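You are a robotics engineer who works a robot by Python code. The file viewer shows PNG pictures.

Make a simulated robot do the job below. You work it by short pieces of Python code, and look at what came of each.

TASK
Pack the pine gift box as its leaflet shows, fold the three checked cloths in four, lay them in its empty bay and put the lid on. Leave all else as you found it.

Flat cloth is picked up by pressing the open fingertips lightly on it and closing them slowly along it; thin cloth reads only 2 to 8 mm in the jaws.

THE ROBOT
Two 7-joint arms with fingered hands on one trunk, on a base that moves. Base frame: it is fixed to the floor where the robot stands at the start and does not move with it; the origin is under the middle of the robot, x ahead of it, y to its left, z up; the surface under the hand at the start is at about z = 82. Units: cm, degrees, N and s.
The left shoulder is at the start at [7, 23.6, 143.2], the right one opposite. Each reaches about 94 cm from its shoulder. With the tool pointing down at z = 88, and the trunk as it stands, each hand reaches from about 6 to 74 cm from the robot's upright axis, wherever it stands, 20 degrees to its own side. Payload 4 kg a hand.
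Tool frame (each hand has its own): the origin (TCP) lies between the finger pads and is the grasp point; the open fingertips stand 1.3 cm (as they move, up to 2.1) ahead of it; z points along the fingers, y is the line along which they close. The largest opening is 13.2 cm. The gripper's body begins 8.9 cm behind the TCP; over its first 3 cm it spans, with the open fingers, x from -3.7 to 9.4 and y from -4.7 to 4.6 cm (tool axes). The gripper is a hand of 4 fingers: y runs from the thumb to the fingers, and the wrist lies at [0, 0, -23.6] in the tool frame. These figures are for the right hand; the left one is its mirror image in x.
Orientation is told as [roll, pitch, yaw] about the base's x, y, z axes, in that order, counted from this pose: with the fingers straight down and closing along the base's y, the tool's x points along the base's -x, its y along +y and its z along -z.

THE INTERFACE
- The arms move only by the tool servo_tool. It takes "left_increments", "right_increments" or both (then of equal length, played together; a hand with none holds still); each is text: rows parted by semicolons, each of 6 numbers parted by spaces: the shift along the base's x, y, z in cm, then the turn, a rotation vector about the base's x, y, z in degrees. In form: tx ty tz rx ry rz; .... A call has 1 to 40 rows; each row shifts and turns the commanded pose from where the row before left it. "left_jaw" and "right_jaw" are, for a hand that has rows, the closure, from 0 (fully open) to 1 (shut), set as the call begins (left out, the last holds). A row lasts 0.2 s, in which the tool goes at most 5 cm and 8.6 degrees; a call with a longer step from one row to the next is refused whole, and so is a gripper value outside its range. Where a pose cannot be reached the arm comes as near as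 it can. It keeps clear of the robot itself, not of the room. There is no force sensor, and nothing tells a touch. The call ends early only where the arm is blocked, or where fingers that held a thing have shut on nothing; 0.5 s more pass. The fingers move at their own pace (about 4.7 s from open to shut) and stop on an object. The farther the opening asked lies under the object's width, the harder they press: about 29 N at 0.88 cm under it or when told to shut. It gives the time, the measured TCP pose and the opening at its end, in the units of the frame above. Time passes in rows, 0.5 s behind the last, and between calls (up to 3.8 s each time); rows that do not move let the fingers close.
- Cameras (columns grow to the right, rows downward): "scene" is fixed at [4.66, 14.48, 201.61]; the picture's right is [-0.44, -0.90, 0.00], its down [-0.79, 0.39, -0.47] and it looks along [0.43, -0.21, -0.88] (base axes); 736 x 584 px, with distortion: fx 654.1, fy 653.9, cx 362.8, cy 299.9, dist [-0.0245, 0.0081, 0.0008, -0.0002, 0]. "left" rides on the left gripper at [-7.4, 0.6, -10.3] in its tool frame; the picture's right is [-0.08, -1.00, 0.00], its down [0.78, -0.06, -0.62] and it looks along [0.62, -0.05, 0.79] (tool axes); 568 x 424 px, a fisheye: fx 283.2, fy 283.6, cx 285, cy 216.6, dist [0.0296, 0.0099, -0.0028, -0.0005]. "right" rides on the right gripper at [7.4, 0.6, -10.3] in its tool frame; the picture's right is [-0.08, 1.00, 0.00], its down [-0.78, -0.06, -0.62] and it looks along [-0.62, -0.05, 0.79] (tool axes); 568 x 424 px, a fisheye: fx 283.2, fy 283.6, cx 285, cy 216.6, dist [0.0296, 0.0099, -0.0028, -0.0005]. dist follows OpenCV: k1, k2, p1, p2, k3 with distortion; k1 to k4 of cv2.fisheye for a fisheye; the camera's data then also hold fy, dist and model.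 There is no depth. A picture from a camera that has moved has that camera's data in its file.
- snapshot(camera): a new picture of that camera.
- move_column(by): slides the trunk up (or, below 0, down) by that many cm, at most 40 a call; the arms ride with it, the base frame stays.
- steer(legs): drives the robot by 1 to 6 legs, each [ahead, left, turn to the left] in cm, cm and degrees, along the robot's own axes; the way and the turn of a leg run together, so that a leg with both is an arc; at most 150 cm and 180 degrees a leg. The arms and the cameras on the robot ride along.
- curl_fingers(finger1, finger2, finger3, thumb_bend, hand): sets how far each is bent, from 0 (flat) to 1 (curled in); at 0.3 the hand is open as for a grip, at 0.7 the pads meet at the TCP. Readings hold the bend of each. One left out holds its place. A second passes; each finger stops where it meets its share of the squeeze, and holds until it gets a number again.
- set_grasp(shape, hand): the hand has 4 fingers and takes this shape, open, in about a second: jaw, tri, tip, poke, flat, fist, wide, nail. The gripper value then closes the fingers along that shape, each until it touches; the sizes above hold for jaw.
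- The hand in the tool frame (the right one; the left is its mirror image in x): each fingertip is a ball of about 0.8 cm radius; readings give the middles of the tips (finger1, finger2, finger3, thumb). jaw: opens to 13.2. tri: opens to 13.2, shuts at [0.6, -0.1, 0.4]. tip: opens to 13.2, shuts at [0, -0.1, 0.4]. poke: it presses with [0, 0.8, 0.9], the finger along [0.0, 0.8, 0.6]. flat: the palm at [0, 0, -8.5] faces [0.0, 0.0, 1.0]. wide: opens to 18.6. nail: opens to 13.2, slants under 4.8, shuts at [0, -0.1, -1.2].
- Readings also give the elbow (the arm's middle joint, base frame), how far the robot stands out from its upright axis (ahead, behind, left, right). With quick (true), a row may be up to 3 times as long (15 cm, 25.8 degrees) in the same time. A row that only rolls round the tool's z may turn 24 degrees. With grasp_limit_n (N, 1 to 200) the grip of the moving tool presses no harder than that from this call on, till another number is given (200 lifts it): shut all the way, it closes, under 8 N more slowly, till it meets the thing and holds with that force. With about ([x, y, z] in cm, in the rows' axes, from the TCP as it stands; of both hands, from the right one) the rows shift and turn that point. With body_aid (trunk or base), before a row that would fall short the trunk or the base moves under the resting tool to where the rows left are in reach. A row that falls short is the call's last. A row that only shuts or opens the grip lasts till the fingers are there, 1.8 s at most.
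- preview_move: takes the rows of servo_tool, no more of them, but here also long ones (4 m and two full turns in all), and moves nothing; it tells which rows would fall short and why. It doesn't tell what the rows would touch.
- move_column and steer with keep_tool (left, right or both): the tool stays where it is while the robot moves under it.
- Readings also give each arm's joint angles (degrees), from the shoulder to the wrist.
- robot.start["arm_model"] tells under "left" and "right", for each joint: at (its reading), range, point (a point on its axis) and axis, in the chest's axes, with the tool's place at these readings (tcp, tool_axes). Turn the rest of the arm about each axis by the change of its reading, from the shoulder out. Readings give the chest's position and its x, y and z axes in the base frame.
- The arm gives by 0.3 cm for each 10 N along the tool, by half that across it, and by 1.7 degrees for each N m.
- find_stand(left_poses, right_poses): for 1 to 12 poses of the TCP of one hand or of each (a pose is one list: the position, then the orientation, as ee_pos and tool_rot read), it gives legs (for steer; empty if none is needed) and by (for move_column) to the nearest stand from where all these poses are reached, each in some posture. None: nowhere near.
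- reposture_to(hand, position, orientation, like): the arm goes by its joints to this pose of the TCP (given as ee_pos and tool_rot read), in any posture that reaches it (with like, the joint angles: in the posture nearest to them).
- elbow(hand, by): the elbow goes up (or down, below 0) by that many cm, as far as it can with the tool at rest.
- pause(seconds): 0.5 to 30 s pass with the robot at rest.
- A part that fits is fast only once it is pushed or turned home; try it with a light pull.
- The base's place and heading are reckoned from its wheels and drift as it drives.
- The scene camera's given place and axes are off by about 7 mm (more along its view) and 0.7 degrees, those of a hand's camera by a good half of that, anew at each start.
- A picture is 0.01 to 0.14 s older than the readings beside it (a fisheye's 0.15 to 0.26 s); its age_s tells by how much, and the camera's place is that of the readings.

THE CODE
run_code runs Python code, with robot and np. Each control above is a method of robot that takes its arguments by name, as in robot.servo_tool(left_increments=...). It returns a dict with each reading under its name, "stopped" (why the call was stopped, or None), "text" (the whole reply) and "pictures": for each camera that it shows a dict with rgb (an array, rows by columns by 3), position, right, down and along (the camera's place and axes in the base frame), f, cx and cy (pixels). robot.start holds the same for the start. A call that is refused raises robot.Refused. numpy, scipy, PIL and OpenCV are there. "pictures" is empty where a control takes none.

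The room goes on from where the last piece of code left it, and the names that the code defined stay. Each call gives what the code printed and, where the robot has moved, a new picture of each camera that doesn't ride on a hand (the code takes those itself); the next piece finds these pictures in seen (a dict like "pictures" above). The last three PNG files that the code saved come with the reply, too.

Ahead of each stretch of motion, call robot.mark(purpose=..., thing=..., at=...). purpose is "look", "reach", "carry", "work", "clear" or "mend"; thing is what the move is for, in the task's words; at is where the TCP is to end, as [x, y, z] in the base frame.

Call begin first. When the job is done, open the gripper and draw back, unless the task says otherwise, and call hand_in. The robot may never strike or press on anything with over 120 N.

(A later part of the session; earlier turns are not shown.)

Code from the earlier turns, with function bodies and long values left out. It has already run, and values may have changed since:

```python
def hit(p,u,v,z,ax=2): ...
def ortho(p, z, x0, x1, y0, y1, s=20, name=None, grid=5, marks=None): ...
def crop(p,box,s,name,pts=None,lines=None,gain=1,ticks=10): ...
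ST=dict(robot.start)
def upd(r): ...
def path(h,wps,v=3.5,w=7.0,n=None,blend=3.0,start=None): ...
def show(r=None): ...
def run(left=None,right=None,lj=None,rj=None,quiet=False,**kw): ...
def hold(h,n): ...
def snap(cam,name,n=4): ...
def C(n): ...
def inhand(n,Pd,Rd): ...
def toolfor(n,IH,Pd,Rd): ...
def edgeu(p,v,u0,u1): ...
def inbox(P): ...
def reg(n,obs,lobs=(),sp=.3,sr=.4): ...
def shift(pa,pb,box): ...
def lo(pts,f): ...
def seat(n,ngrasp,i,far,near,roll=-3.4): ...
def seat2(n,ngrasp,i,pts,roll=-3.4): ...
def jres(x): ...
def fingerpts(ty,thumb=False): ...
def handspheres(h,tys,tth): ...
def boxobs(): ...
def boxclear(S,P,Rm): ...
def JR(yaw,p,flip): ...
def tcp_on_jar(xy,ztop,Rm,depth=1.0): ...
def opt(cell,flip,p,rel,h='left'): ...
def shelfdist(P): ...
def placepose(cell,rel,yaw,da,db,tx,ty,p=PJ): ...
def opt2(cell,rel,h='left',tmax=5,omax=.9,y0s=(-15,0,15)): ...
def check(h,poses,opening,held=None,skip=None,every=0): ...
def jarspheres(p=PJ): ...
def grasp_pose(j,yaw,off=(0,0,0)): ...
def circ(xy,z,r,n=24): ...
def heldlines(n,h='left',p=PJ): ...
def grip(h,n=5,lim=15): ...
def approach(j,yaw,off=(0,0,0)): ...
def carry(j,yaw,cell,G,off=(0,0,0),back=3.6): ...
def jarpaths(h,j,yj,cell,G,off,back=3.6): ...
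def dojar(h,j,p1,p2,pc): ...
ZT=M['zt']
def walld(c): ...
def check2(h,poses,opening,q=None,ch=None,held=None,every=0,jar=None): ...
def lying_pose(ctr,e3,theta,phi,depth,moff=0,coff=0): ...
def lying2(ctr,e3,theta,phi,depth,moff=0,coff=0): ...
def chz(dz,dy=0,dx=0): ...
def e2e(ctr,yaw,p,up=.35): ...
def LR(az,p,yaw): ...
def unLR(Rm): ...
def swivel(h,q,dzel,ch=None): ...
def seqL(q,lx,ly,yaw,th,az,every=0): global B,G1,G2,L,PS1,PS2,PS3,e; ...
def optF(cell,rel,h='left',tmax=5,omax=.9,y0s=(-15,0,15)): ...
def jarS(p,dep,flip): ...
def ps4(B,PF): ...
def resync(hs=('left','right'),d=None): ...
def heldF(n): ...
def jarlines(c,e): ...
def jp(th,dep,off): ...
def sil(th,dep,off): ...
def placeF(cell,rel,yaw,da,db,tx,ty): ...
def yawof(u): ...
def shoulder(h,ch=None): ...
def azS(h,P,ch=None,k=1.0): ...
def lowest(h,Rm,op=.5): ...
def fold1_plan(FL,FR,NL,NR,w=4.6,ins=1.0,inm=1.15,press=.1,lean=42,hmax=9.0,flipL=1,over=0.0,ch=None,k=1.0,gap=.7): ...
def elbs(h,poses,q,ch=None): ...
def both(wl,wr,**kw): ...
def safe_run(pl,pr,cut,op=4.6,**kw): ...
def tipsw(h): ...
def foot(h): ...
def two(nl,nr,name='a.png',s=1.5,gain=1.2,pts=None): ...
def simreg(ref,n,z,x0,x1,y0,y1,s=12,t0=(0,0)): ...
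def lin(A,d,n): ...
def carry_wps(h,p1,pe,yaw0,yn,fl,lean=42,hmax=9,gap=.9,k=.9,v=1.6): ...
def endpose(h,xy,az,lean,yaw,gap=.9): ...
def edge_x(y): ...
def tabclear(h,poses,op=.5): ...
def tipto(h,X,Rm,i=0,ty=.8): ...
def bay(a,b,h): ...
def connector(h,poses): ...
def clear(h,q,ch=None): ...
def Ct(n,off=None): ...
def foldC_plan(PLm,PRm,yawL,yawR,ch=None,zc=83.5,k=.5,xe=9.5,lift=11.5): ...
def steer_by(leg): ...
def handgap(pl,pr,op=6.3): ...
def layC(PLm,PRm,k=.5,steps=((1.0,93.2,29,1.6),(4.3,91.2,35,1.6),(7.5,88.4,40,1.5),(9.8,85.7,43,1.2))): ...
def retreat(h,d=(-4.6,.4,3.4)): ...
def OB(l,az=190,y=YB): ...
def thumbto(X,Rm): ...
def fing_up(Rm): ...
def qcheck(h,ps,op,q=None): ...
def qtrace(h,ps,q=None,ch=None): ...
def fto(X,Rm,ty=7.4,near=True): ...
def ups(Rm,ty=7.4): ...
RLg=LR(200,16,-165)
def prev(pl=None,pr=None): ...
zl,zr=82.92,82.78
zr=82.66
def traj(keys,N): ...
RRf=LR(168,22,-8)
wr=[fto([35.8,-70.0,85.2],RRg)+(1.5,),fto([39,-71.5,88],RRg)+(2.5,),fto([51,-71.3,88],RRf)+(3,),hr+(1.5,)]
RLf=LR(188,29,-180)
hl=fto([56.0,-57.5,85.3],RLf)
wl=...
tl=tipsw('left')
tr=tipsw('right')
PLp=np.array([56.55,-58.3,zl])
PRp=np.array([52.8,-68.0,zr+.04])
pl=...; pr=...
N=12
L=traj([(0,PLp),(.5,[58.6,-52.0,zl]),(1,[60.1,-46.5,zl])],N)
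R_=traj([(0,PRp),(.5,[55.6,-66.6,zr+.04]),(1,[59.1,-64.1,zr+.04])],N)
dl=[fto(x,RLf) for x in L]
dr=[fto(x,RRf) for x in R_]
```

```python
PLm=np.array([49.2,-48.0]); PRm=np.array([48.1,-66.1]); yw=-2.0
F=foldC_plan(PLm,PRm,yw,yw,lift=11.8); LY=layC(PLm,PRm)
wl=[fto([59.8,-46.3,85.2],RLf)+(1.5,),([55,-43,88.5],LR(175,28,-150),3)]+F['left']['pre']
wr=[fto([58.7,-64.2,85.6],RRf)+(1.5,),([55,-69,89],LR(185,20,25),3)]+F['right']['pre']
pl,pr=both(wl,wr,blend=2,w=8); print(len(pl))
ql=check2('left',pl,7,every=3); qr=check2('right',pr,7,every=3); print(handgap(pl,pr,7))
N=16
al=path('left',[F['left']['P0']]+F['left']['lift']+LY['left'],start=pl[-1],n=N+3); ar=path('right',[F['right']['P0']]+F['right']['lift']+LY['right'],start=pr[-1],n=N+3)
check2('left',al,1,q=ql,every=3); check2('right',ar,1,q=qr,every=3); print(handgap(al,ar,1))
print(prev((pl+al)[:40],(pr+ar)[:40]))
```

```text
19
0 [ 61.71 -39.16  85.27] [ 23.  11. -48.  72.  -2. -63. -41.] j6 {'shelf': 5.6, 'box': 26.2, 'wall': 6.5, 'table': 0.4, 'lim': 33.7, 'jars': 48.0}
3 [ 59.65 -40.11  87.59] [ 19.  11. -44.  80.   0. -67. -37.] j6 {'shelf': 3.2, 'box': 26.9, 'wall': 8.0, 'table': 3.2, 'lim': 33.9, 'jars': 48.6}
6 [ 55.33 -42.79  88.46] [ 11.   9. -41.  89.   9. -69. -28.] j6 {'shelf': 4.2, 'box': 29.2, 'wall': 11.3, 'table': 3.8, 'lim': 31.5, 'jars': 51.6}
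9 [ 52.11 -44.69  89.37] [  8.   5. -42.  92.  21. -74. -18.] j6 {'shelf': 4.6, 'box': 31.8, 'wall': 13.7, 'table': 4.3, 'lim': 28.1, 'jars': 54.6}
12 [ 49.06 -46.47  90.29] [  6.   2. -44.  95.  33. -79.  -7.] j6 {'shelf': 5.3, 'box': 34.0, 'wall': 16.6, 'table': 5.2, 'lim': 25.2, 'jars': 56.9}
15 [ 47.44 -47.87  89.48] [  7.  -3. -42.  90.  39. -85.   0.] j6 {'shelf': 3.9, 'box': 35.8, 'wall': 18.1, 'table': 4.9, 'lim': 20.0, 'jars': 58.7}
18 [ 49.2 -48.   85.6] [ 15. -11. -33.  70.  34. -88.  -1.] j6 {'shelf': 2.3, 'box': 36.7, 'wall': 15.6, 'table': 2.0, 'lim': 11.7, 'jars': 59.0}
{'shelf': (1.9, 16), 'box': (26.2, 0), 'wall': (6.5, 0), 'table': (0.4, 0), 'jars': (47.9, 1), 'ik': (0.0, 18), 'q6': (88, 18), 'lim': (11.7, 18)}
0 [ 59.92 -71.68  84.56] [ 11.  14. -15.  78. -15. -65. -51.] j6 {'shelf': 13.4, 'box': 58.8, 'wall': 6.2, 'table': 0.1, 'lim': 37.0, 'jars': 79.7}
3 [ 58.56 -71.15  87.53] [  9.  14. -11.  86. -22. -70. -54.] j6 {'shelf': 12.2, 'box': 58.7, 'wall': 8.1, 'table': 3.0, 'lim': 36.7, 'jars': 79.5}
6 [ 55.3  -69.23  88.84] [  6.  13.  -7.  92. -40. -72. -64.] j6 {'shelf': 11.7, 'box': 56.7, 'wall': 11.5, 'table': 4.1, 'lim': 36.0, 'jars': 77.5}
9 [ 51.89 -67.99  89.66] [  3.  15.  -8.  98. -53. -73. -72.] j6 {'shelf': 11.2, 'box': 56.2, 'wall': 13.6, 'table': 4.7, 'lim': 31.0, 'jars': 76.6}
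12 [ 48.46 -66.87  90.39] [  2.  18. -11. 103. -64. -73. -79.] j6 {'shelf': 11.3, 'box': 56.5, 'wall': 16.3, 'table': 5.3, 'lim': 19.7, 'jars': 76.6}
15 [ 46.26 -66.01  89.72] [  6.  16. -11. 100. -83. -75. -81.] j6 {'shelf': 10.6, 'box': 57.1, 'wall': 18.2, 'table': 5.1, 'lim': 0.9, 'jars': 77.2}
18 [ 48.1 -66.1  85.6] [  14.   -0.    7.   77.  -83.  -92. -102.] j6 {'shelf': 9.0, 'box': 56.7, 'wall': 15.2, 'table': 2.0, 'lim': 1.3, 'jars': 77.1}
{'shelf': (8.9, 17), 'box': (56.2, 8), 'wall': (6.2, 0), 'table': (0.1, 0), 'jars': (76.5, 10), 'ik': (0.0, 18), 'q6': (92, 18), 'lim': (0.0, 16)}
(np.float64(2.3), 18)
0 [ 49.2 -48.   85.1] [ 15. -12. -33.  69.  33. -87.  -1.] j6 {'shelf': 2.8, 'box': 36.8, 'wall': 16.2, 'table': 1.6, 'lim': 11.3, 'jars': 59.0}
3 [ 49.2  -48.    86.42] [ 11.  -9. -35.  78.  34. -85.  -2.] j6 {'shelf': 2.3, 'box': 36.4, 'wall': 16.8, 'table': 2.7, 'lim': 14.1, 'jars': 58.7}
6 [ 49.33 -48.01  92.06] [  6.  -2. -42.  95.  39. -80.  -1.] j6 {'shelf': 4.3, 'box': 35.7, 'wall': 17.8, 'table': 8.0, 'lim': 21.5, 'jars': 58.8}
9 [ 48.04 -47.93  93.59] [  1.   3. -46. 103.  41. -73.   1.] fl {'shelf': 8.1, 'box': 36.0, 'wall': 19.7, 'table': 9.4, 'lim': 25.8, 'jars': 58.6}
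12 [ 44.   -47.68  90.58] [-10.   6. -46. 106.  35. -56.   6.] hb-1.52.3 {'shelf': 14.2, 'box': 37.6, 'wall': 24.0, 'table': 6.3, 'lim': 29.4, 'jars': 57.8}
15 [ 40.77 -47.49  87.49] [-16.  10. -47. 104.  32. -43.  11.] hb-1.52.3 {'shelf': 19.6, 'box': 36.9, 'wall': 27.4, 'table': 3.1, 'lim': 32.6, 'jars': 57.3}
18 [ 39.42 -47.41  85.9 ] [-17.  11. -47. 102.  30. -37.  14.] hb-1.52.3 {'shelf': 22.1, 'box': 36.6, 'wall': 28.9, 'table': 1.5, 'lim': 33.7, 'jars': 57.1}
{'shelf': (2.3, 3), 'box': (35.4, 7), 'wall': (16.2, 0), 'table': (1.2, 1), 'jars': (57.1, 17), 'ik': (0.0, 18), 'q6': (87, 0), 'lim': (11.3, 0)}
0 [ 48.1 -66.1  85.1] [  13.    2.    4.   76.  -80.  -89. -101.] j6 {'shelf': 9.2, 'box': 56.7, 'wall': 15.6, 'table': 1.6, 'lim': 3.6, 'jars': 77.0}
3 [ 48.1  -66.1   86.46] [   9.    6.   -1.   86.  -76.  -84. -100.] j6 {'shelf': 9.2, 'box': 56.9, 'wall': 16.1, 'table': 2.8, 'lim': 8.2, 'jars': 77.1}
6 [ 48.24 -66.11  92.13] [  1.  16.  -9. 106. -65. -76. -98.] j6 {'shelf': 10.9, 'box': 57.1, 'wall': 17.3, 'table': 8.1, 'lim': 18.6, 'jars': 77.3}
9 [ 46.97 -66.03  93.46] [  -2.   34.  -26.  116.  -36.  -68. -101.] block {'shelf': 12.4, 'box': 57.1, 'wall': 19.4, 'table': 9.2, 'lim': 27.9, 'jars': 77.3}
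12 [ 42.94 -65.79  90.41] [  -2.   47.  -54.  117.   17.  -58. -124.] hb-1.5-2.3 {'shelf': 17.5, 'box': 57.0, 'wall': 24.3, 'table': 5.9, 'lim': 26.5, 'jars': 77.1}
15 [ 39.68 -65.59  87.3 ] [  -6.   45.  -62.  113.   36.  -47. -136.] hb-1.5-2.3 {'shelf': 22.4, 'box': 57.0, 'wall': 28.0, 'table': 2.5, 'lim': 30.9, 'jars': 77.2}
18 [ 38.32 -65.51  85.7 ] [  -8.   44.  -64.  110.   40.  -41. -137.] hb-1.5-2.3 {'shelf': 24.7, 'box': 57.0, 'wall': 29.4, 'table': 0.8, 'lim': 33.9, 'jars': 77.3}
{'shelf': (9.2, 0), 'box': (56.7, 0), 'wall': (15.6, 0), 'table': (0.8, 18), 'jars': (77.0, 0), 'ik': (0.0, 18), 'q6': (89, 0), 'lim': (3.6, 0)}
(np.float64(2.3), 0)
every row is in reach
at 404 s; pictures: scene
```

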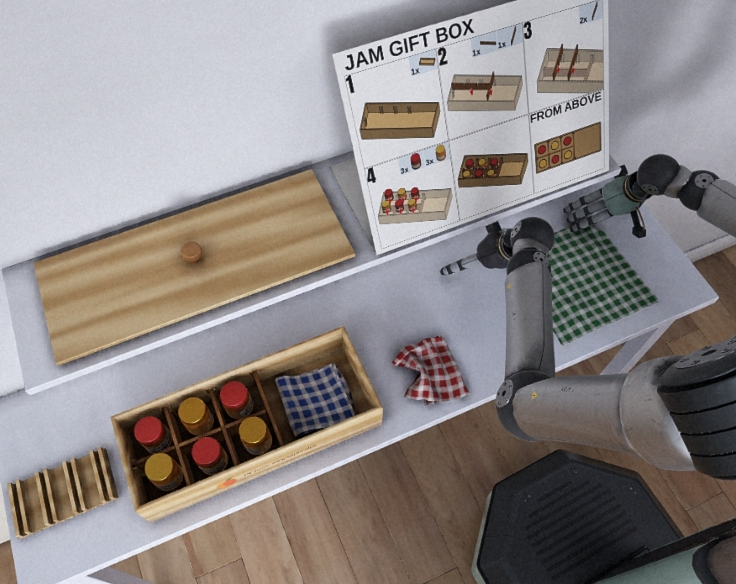

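```python
VL=F['left']['P0'][1]; VR=F['right']['P0'][1]
for azr in (185,165,150):
    wl=[fto([59.8,-46.3,84.8],RLf)+(1.5,),([55,-43,87.6],LR(175,26,-150),3),([49.6,-47.5,86.8],LR(165,11,-100),3),(np.r_[PLm,85.6],VL,1.5)]
    wr=[fto([58.7,-64.2,85.4],RRf)+(1.5,),([55,-69,88.2],LR(azr,19,25),3),([48.6,-66.3,87.0],LR(azr,8,78),3),(np.r_[PRm,85.6],VR,1.5)]
    pl,pr=both(wl,wr,blend=2,w=8); print(len(pl),qtrace('left',pl)[1],qtrace('right',pr)[1],handgap(pl,pr,7))
    print(qcheck('left',pl,11)[1]['table'],qcheck('left',pl[4:],10)[1]['table'],qcheck('right',pr[4:],10)[1]['table'])
```

```text
17 {'q2min': -11, 'lim': 12, 'shelf': 2.2, 'ik': np.float64(0.0), 'end': [15, -11, -33, 70, 32, -89, 0]} {'q2min': 0, 'lim': 0, 'shelf': 9.0, 'ik': np.float64(0.0), 'end': [14, 0, 6, 76, -84, -92, -100]} (np.float64(2.3), 16)
(0.3, 0) (2.0, 5) (2.0, 12)
17 {'q2min': -11, 'lim': 12, 'shelf': 2.2, 'ik': np.float64(0.0), 'end': [15, -11, -33, 70, 32, -89, 0]} {'q2min': 0, 'lim': 0, 'shelf': 8.5, 'ik': np.float64(0.0), 'end': [14, 0, 6, 76, -84, -92, -100]} (np.float64(2.3), 16)
(0.3, 0) (2.0, 5) (2.0, 12)
17 {'q2min': -11, 'lim': 12, 'shelf': 2.2, 'ik': np.float64(0.0), 'end': [15, -11, -33, 70, 32, -89, 0]} {'q2min': -1, 'lim': 6, 'shelf': 7.7, 'ik': np.float64(0.0), 'end': [13, -1, 7, 78, -78, -93, -106]} (np.float64(2.3), 15)
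(0.3, 0) (2.0, 5) (2.0, 12)
at 404 s; pictures: none, as the robot has not moved
```

```python
print(prev(pl,pr))
robot.mark(purpose='reach',thing='green checked cloth',at=np.r_[PLm,85.6].tolist())
run(left=pl[:3],right=pr[:3],quiet=True)
safe_run(pl[3:],pr[3:],7,lj=.53,rj=.53)
tl=tipsw('left'); tr=tipsw('right'); print(tl,tr)
snap('left','l62'); snap('right','r62'); snap('scene','s62'); two('l62','r62')
ortho(C('l62'),ZT+.2,33,65,-72,-40,30,'b.png',grid=2,marks=[t[:2] for t in tl])
ortho(C('r62'),ZT+.2,33,65,-76,-44,30,'c.png',grid=2,marks=[t[:2] for t in tr])
```

```text
every row is in reach
left [ 49.13 -47.79  85.44] [0.0, -0.1, -91.8] open 6.16 err [-0.07  0.21 -0.16] 0.2 q [15.6, -7.2, -25.6, 72.2, -27.3, -89.0, 51.8] elb [19.11, -28.99, 112.79]
right [ 48.07 -65.67  85.68] [0.2, 0.0, 88.3] open 6.27 err [-0.03  0.43  0.08] 0.4 q [9.8, -2.6, 7.7, 82.1, -68.6, -94.1, -116.6] elb [16.3, -69.29, 111.38]
t 409.8 base [0.23, -46.85, 0.5] chest [0.61, -46.99, 145.03] stopped None
[[ 53.01 -50.2   84.93]
 [ 53.06 -47.85  84.95]
 [ 53.08 -45.58  84.96]
 [ 45.05 -47.66  85.06]] [[ 44.05 -67.85  85.17]
 [ 44.19 -65.56  85.2 ]
 [ 44.18 -63.21  85.21]
 [ 52.13 -65.79  85.25]]
at 410 s; pictures: scene, a.png, b.png, c.png
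```

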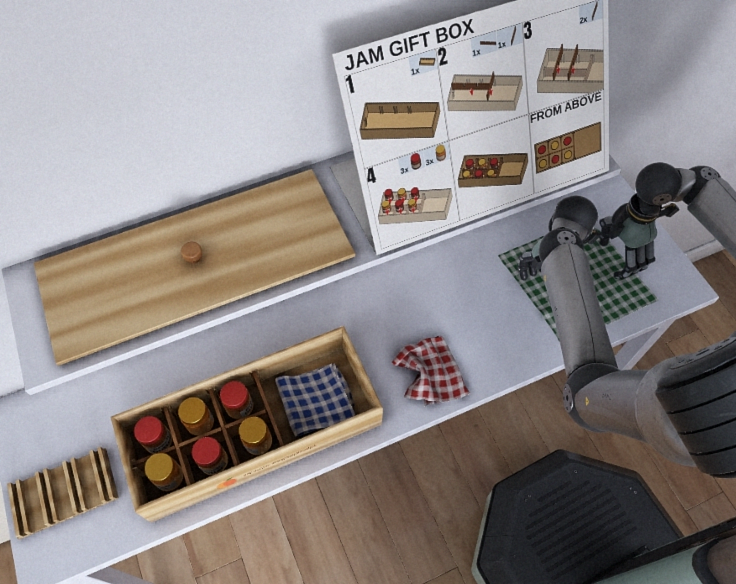

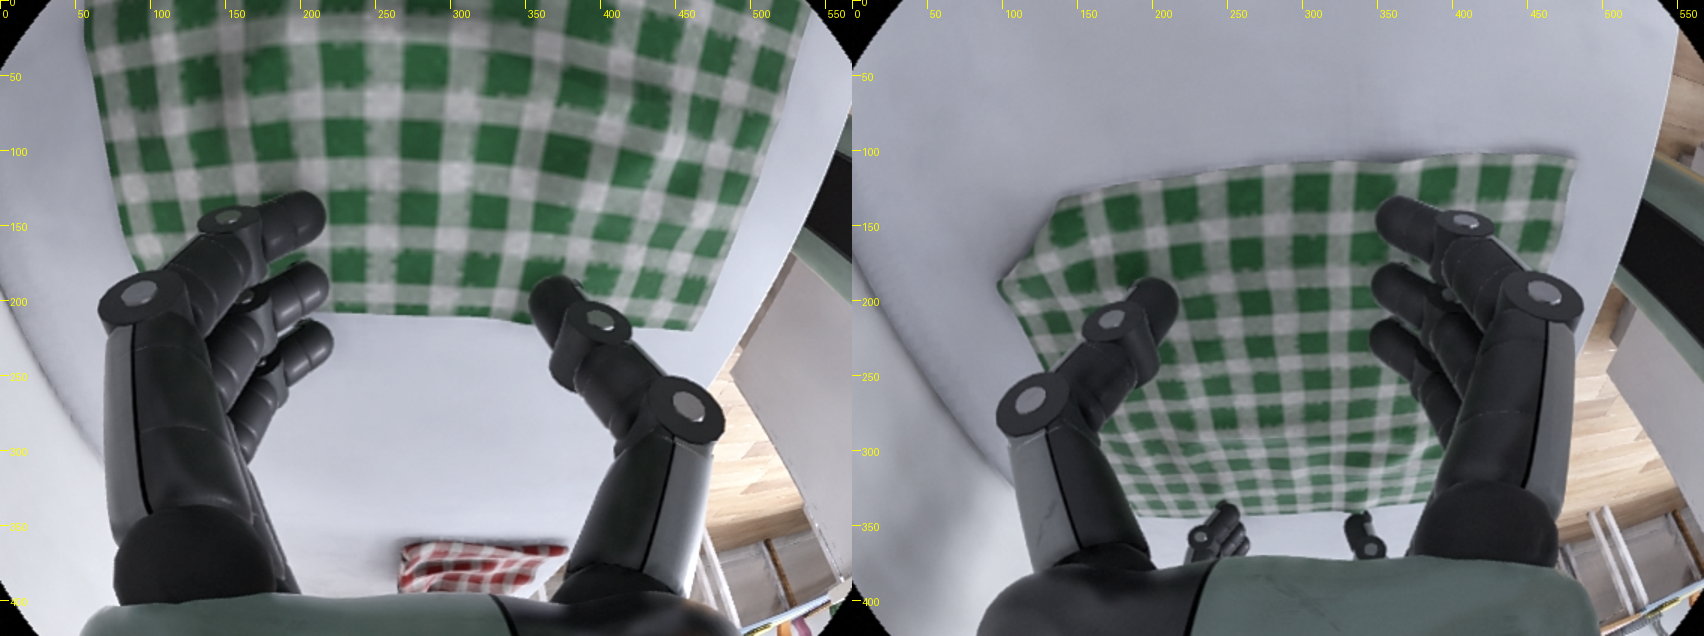

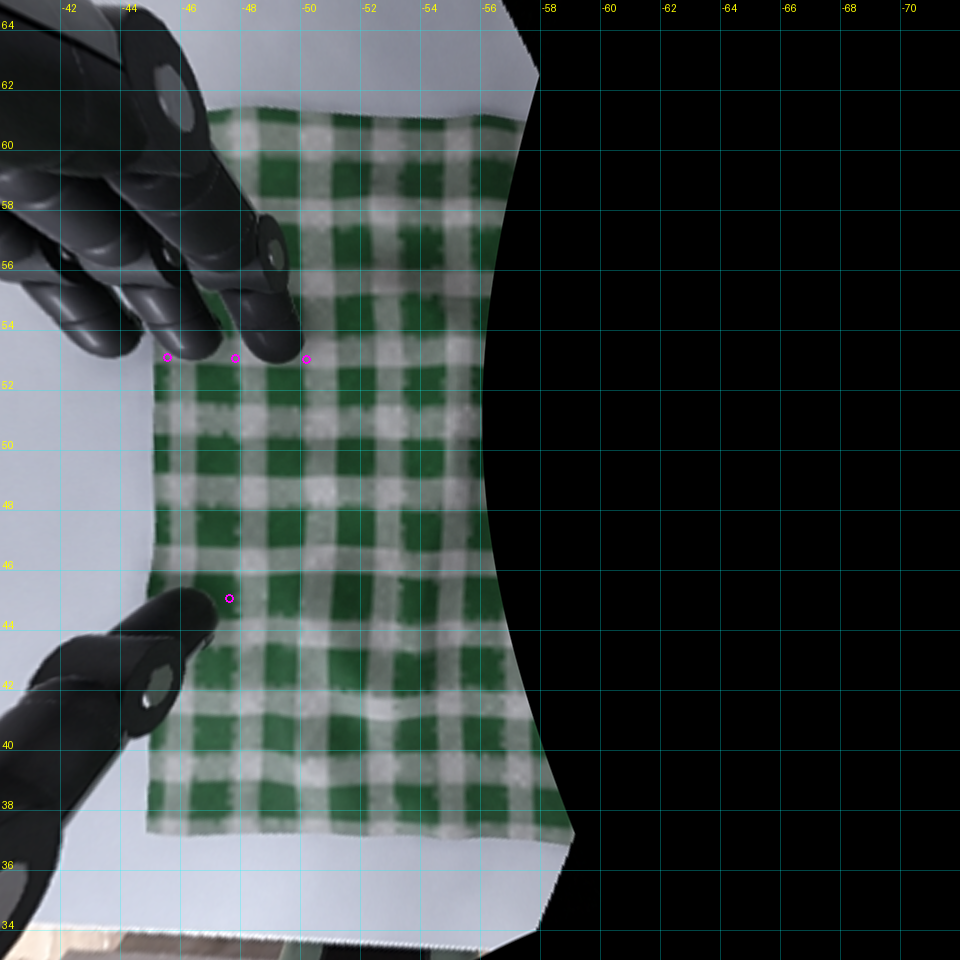

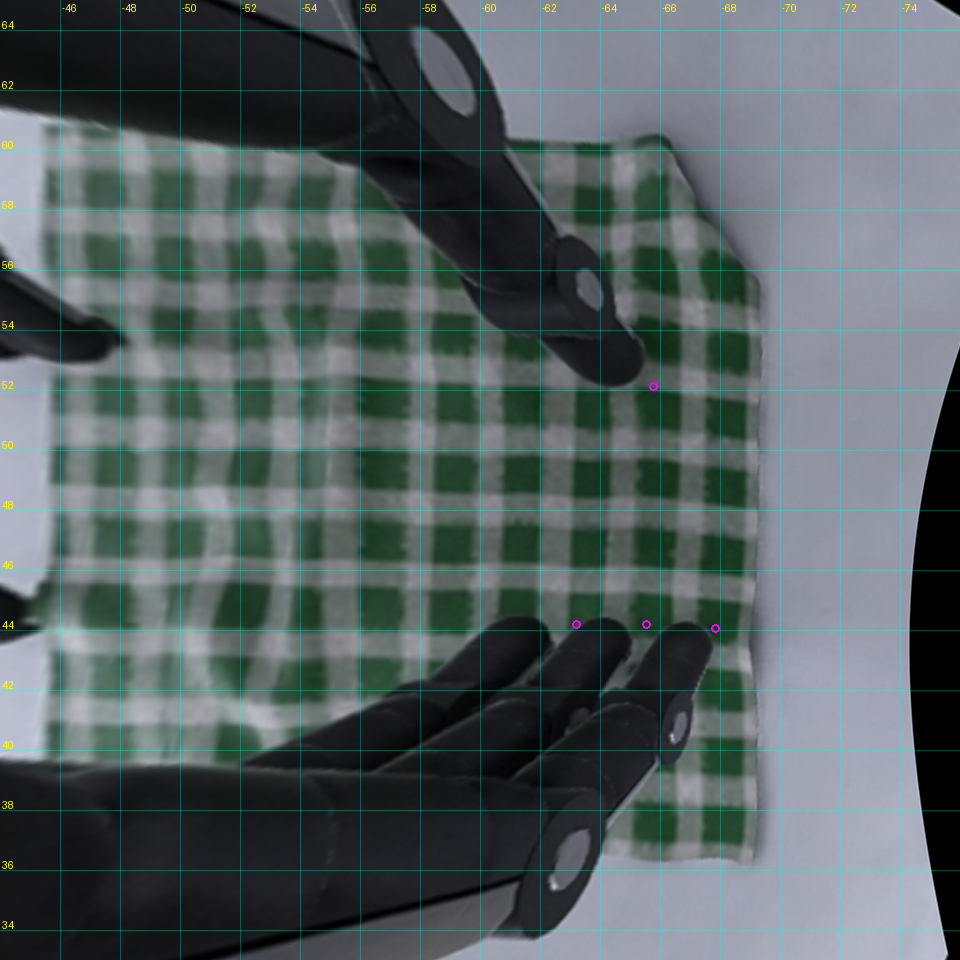

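```python
PLm=np.array([49.42,-48.3]); PRm=np.array([48.25,-66.5])
F=foldC_plan(PLm,PRm,yw,yw,lift=11.8); LY=layC(PLm,PRm)
pl,pr=both([(np.r_[PLm,84.5],VL,1.1),(np.r_[PLm,83.58],VL,.7)],[(np.r_[PRm,84.5],VR,1.1),(np.r_[PRm,83.48],VR,.7)],blend=1.5)
run(left=pl,right=pr)
robot.mark(purpose='work',thing='green checked cloth',at=np.r_[PLm,83.58].tolist())
run(left=hold('left',12),right=hold('right',12),lj=.98,rj=.98,grasp_limit_n=16,quiet=True)
upd(robot.curl_fingers(finger2=.76,thumb_bend=.71,hand='left')); upd(robot.curl_fingers(finger2=.76,thumb_bend=.71,hand='right')); show()
print(ST['left_fingertips'],ST['right_fingertips'])
snap('left','l63'); snap('right','r63'); two('l63','r63')
```

```text
left [ 49.45 -48.05  83.65] [0.4, 0.0, -91.7] open 6.16 err [0.03 0.25 0.07] 0.5 q [17.2, -6.6, -27.7, 67.9, -25.7, -85.2, 52.0] elb [19.92, -28.79, 113.1]
right [ 48.23 -66.09  83.65] [0.2, 0.0, 88.1] open 6.27 err [-0.02  0.41  0.17] 0.2 q [10.4, 2.6, 1.5, 78.3, -65.2, -87.4, -114.7] elb [16.69, -72.11, 111.5]
t 411.3 base [0.23, -46.85, 0.5] chest [0.52, -46.98, 145.05] stopped None
left [ 49.47 -48.08  83.61] [0.1, -0.1, -91.8] open 1.3 err [0.05 0.22 0.03] 0.2 q [17.3, -6.9, -27.4, 67.5, -25.8, -85.3, 51.8] elb [20.01, -28.88, 113.08]
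right [ 48.23 -66.08  83.66] [0.2, -0.1, 88.2] open 1.3 err [-0.02  0.42  0.18] 0.3 q [10.3, 2.6, 1.5, 78.5, -65.3, -87.4, -114.6] elb [16.59, -72.11, 111.5]
t 418.8 base [0.24, -46.86, 0.5] chest [0.54, -47.01, 145.04] stopped None
[[-2.28, 0.57, 0.5], [0.13, 0.79, 0.33], [2.3, 1.0, 0.35], [0.02, -0.9, 0.34]] [[2.29, 0.49, 0.47], [0.01, 0.74, 0.43], [-2.32, 0.43, 0.49], [0.08, -0.95, 0.28]]
at 419 s; pictures: scene, a.png
```

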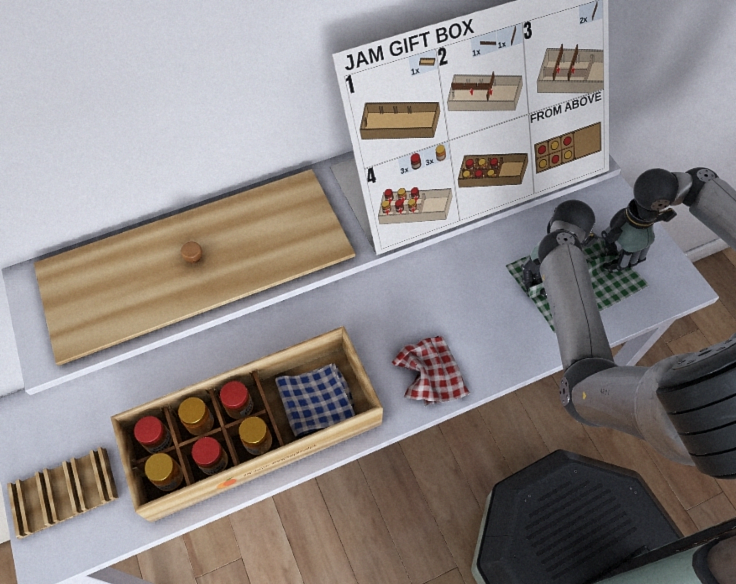

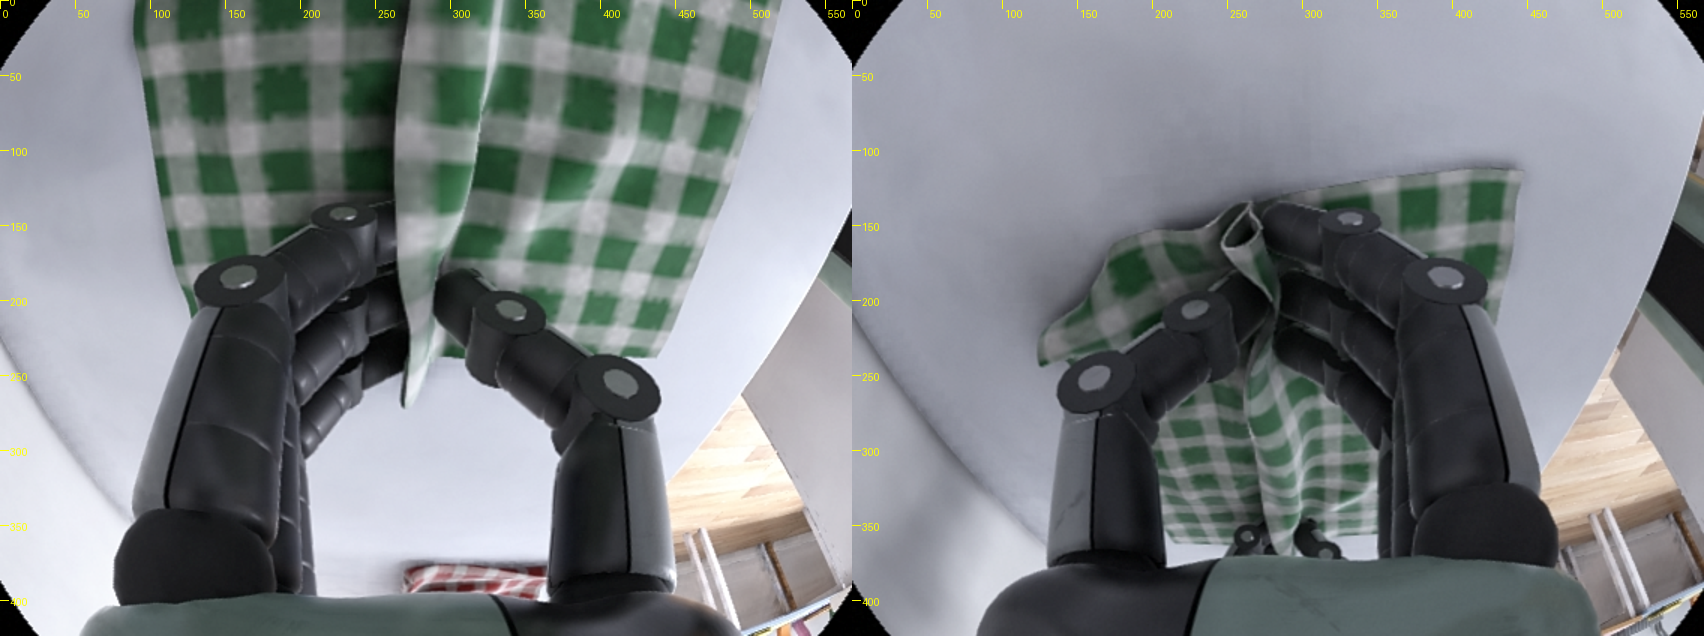

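```python
al,ar=both(F['left']['lift'],F['right']['lift'],blend=2)
print(qtrace('left',al)[1],qtrace('right',ar)[1],handgap(al,ar,1),prev(al,ar))
assert qtrace('left',al)[1]['shelf']>1.5
robot.mark(purpose='work',thing='green checked cloth',at=al[-1][0].tolist())
safe_run(al,ar,4)
snap('left','l64'); snap('right','r64'); snap('scene','s64'); two('l64','r64')
crop(C('s64'),(490,190,690,350),6,'b.png',ticks=20,gain=1.3)
```

```text
{'q2min': -7, 'lim': 16, 'shelf': 2.0, 'ik': np.float64(0.0), 'end': [11, 8, -40, 102, -22, -83, 60]} {'q2min': 2, 'lim': 18, 'shelf': 9.6, 'ik': np.float64(0.0), 'end': [-3, 11, -3, 113, -61, -80, -108]} (np.float64(2.4), 0) every row is in reach
left [ 49.65 -48.16  95.1 ] [23.2, -4.8, -94.6] open 1.41 err [-0.07  0.16 -0.2 ] 0.4 q [10.1, 7.9, -39.8, 102.5, -21.2, -83.1, 59.0] elb [15.61, -20.5, 111.31]
right [ 48.55 -66.15  95.5 ] [-23.6, -2.5, 86.8] open 1.3 err [0.   0.37 0.2 ] 0.3 q [-3.5, 8.8, -1.2, 113.7, -63.6, -80.9, -107.5] elb [8.4, -75.72, 110.59]
t 423.0 base [0.23, -46.86, 0.5] chest [0.56, -47.01, 145.01] stopped None
at 424 s; pictures: scene, a.png, b.png
```

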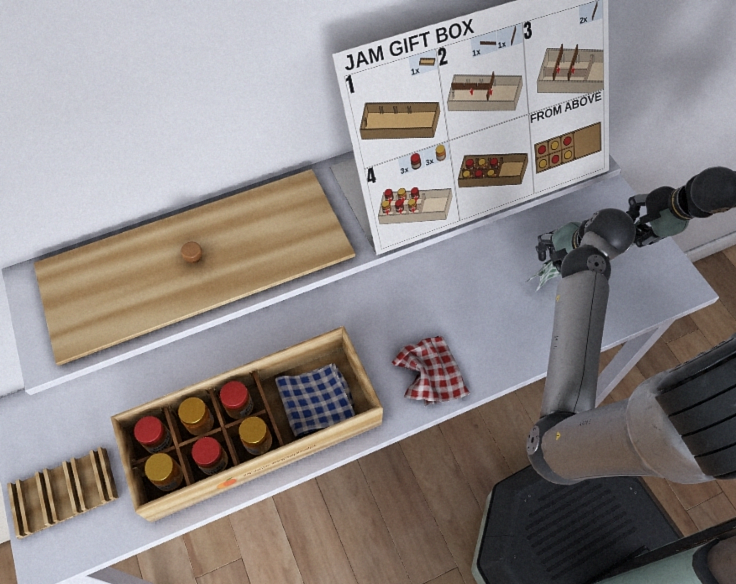

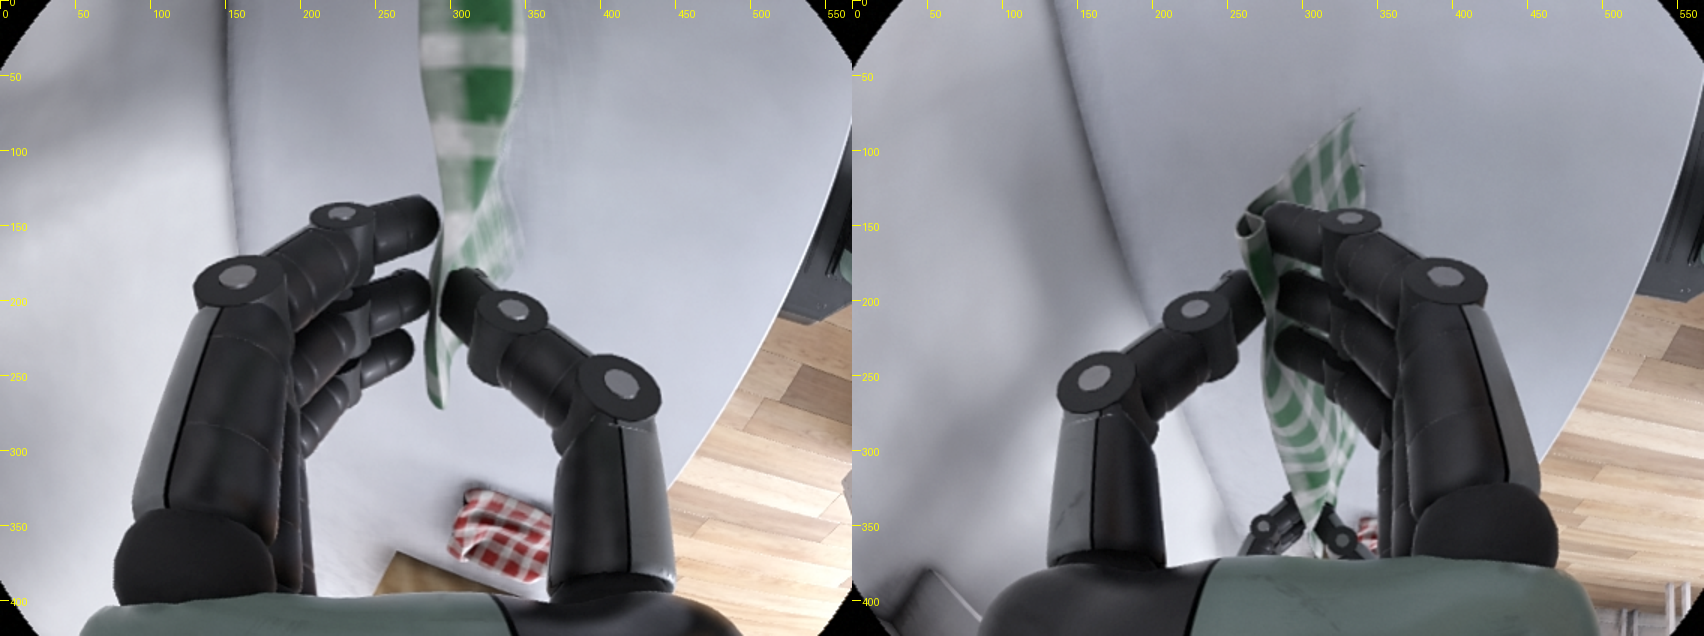

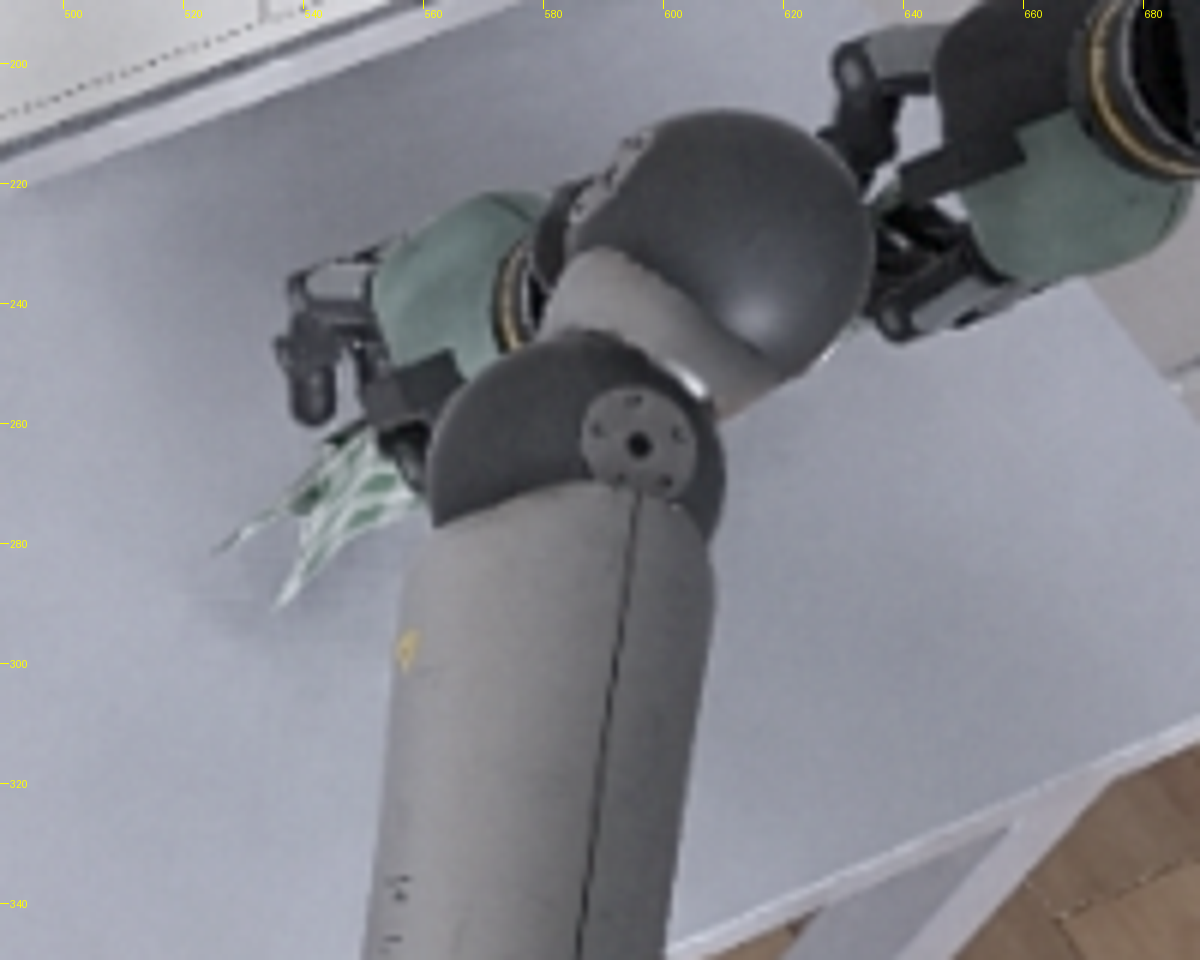

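```python
al,ar=both(LY['left'],LY['right'],blend=2)
print(len(al),qtrace('left',al)[1],qtrace('right',ar)[1],handgap(al,ar,1),prev(al,ar))
run(left=al,right=ar)
snap('left','l65'); snap('right','r65'); snap('scene','s65'); two('l65','r65')
ortho(C('s65'),ZT+.3,30,62,-78,-38,25,'b.png',grid=2)
```

```text
12 {'q2min': 9, 'lim': 32, 'shelf': 4.9, 'ik': np.float64(0.0), 'end': [26, 26, -103, 100, 44, -56, 59]} {'q2min': 15, 'lim': 26, 'shelf': 10.2, 'ik': np.float64(0.0), 'end': [-12, 42, -58, 110, 38, -40, -140]} (np.float64(3.8), 0) every row is in reach
left [ 39.54 -47.47  85.69] [41.9, -10.2, -97.4] open 1.41 err [-0.1   0.2  -0.21] 0.3 q [32.7, 25.5, -111.4, 100.1, 44.0, -58.7, 67.4] elb [23.67, -11.01, 116.87]
right [ 38.41 -65.52  85.86] [-42.5, -5.2, 88.5] open 1.32 err [-0.06  0.35  0.16] 0.3 q [-4.9, 45.2, -67.7, 110.8, 41.8, -42.8, -136.0] elb [6.3, -93.09, 118.4]
t 426.8 base [0.23, -46.85, 0.5] chest [0.43, -47.01, 144.94] stopped None
at 427 s; pictures: scene, a.png, b.png
```

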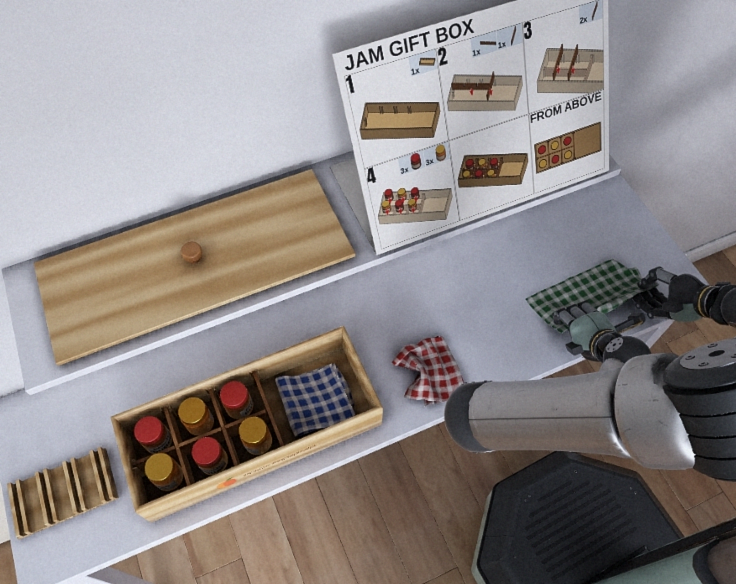

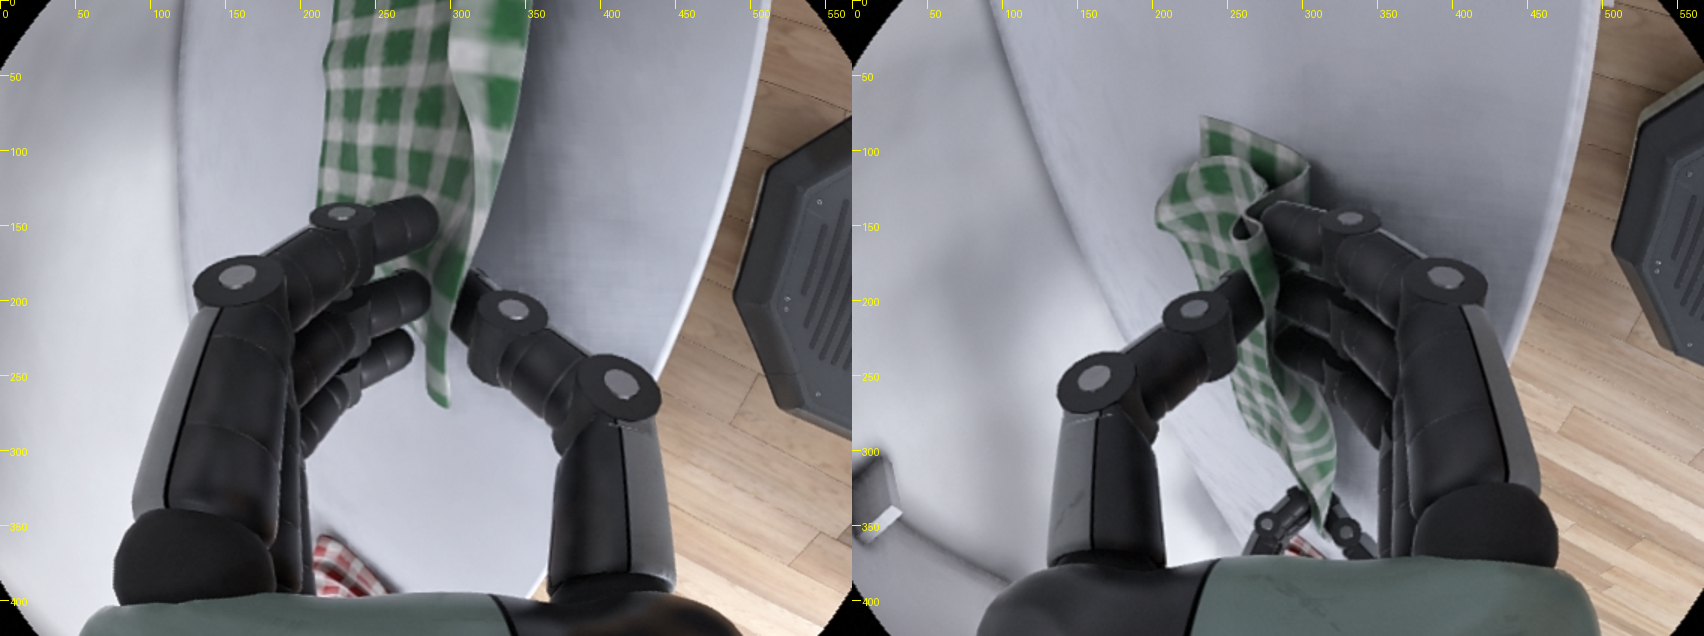

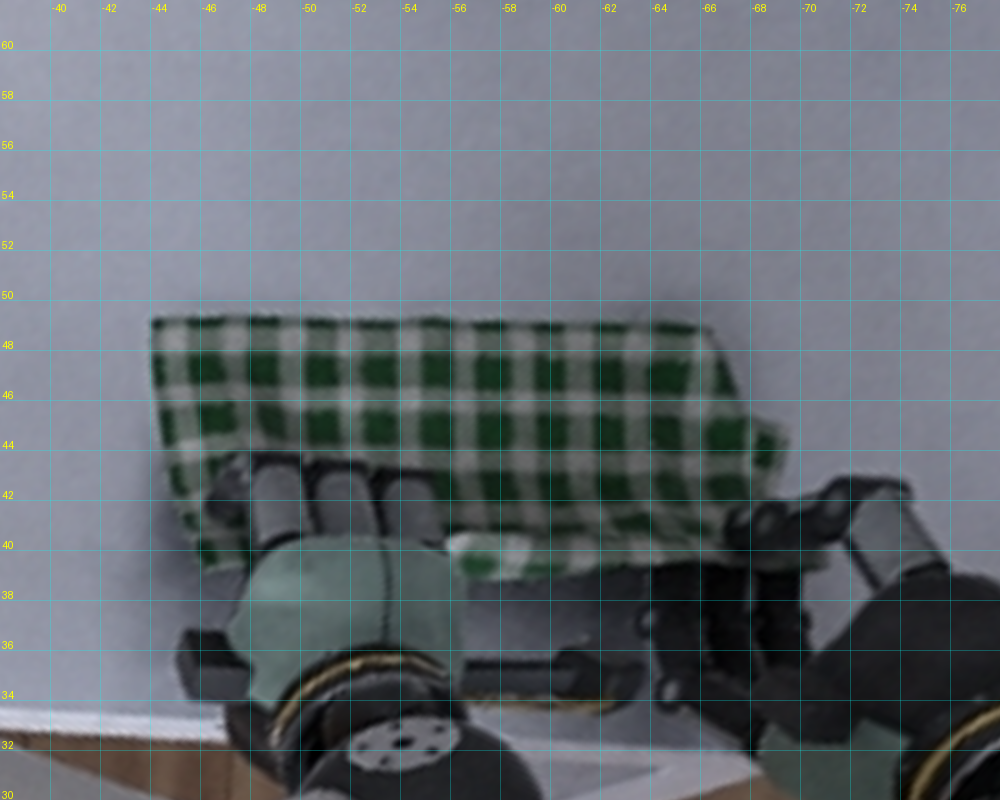

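```python
snap('right','r65',8)
crop(C('r65'),(170,50,350,260),5,'a.png',ticks=10,gain=1.5)
crop(C('r64'),(220,50,400,260),5,'b.png',ticks=10,gain=1.5)
crop(C('s65'),(580,245,670,315),11,'c.png',ticks=10,gain=1.5)
for uv in ((233,77),(305,108)): print(hit(C('r65'),*uv,ZT+.2))
```

```text
[ 44.13 -70.41  82.46]
[ 39.02 -68.97  82.46]
at 427 s; pictures: a.png, b.png, c.png
```

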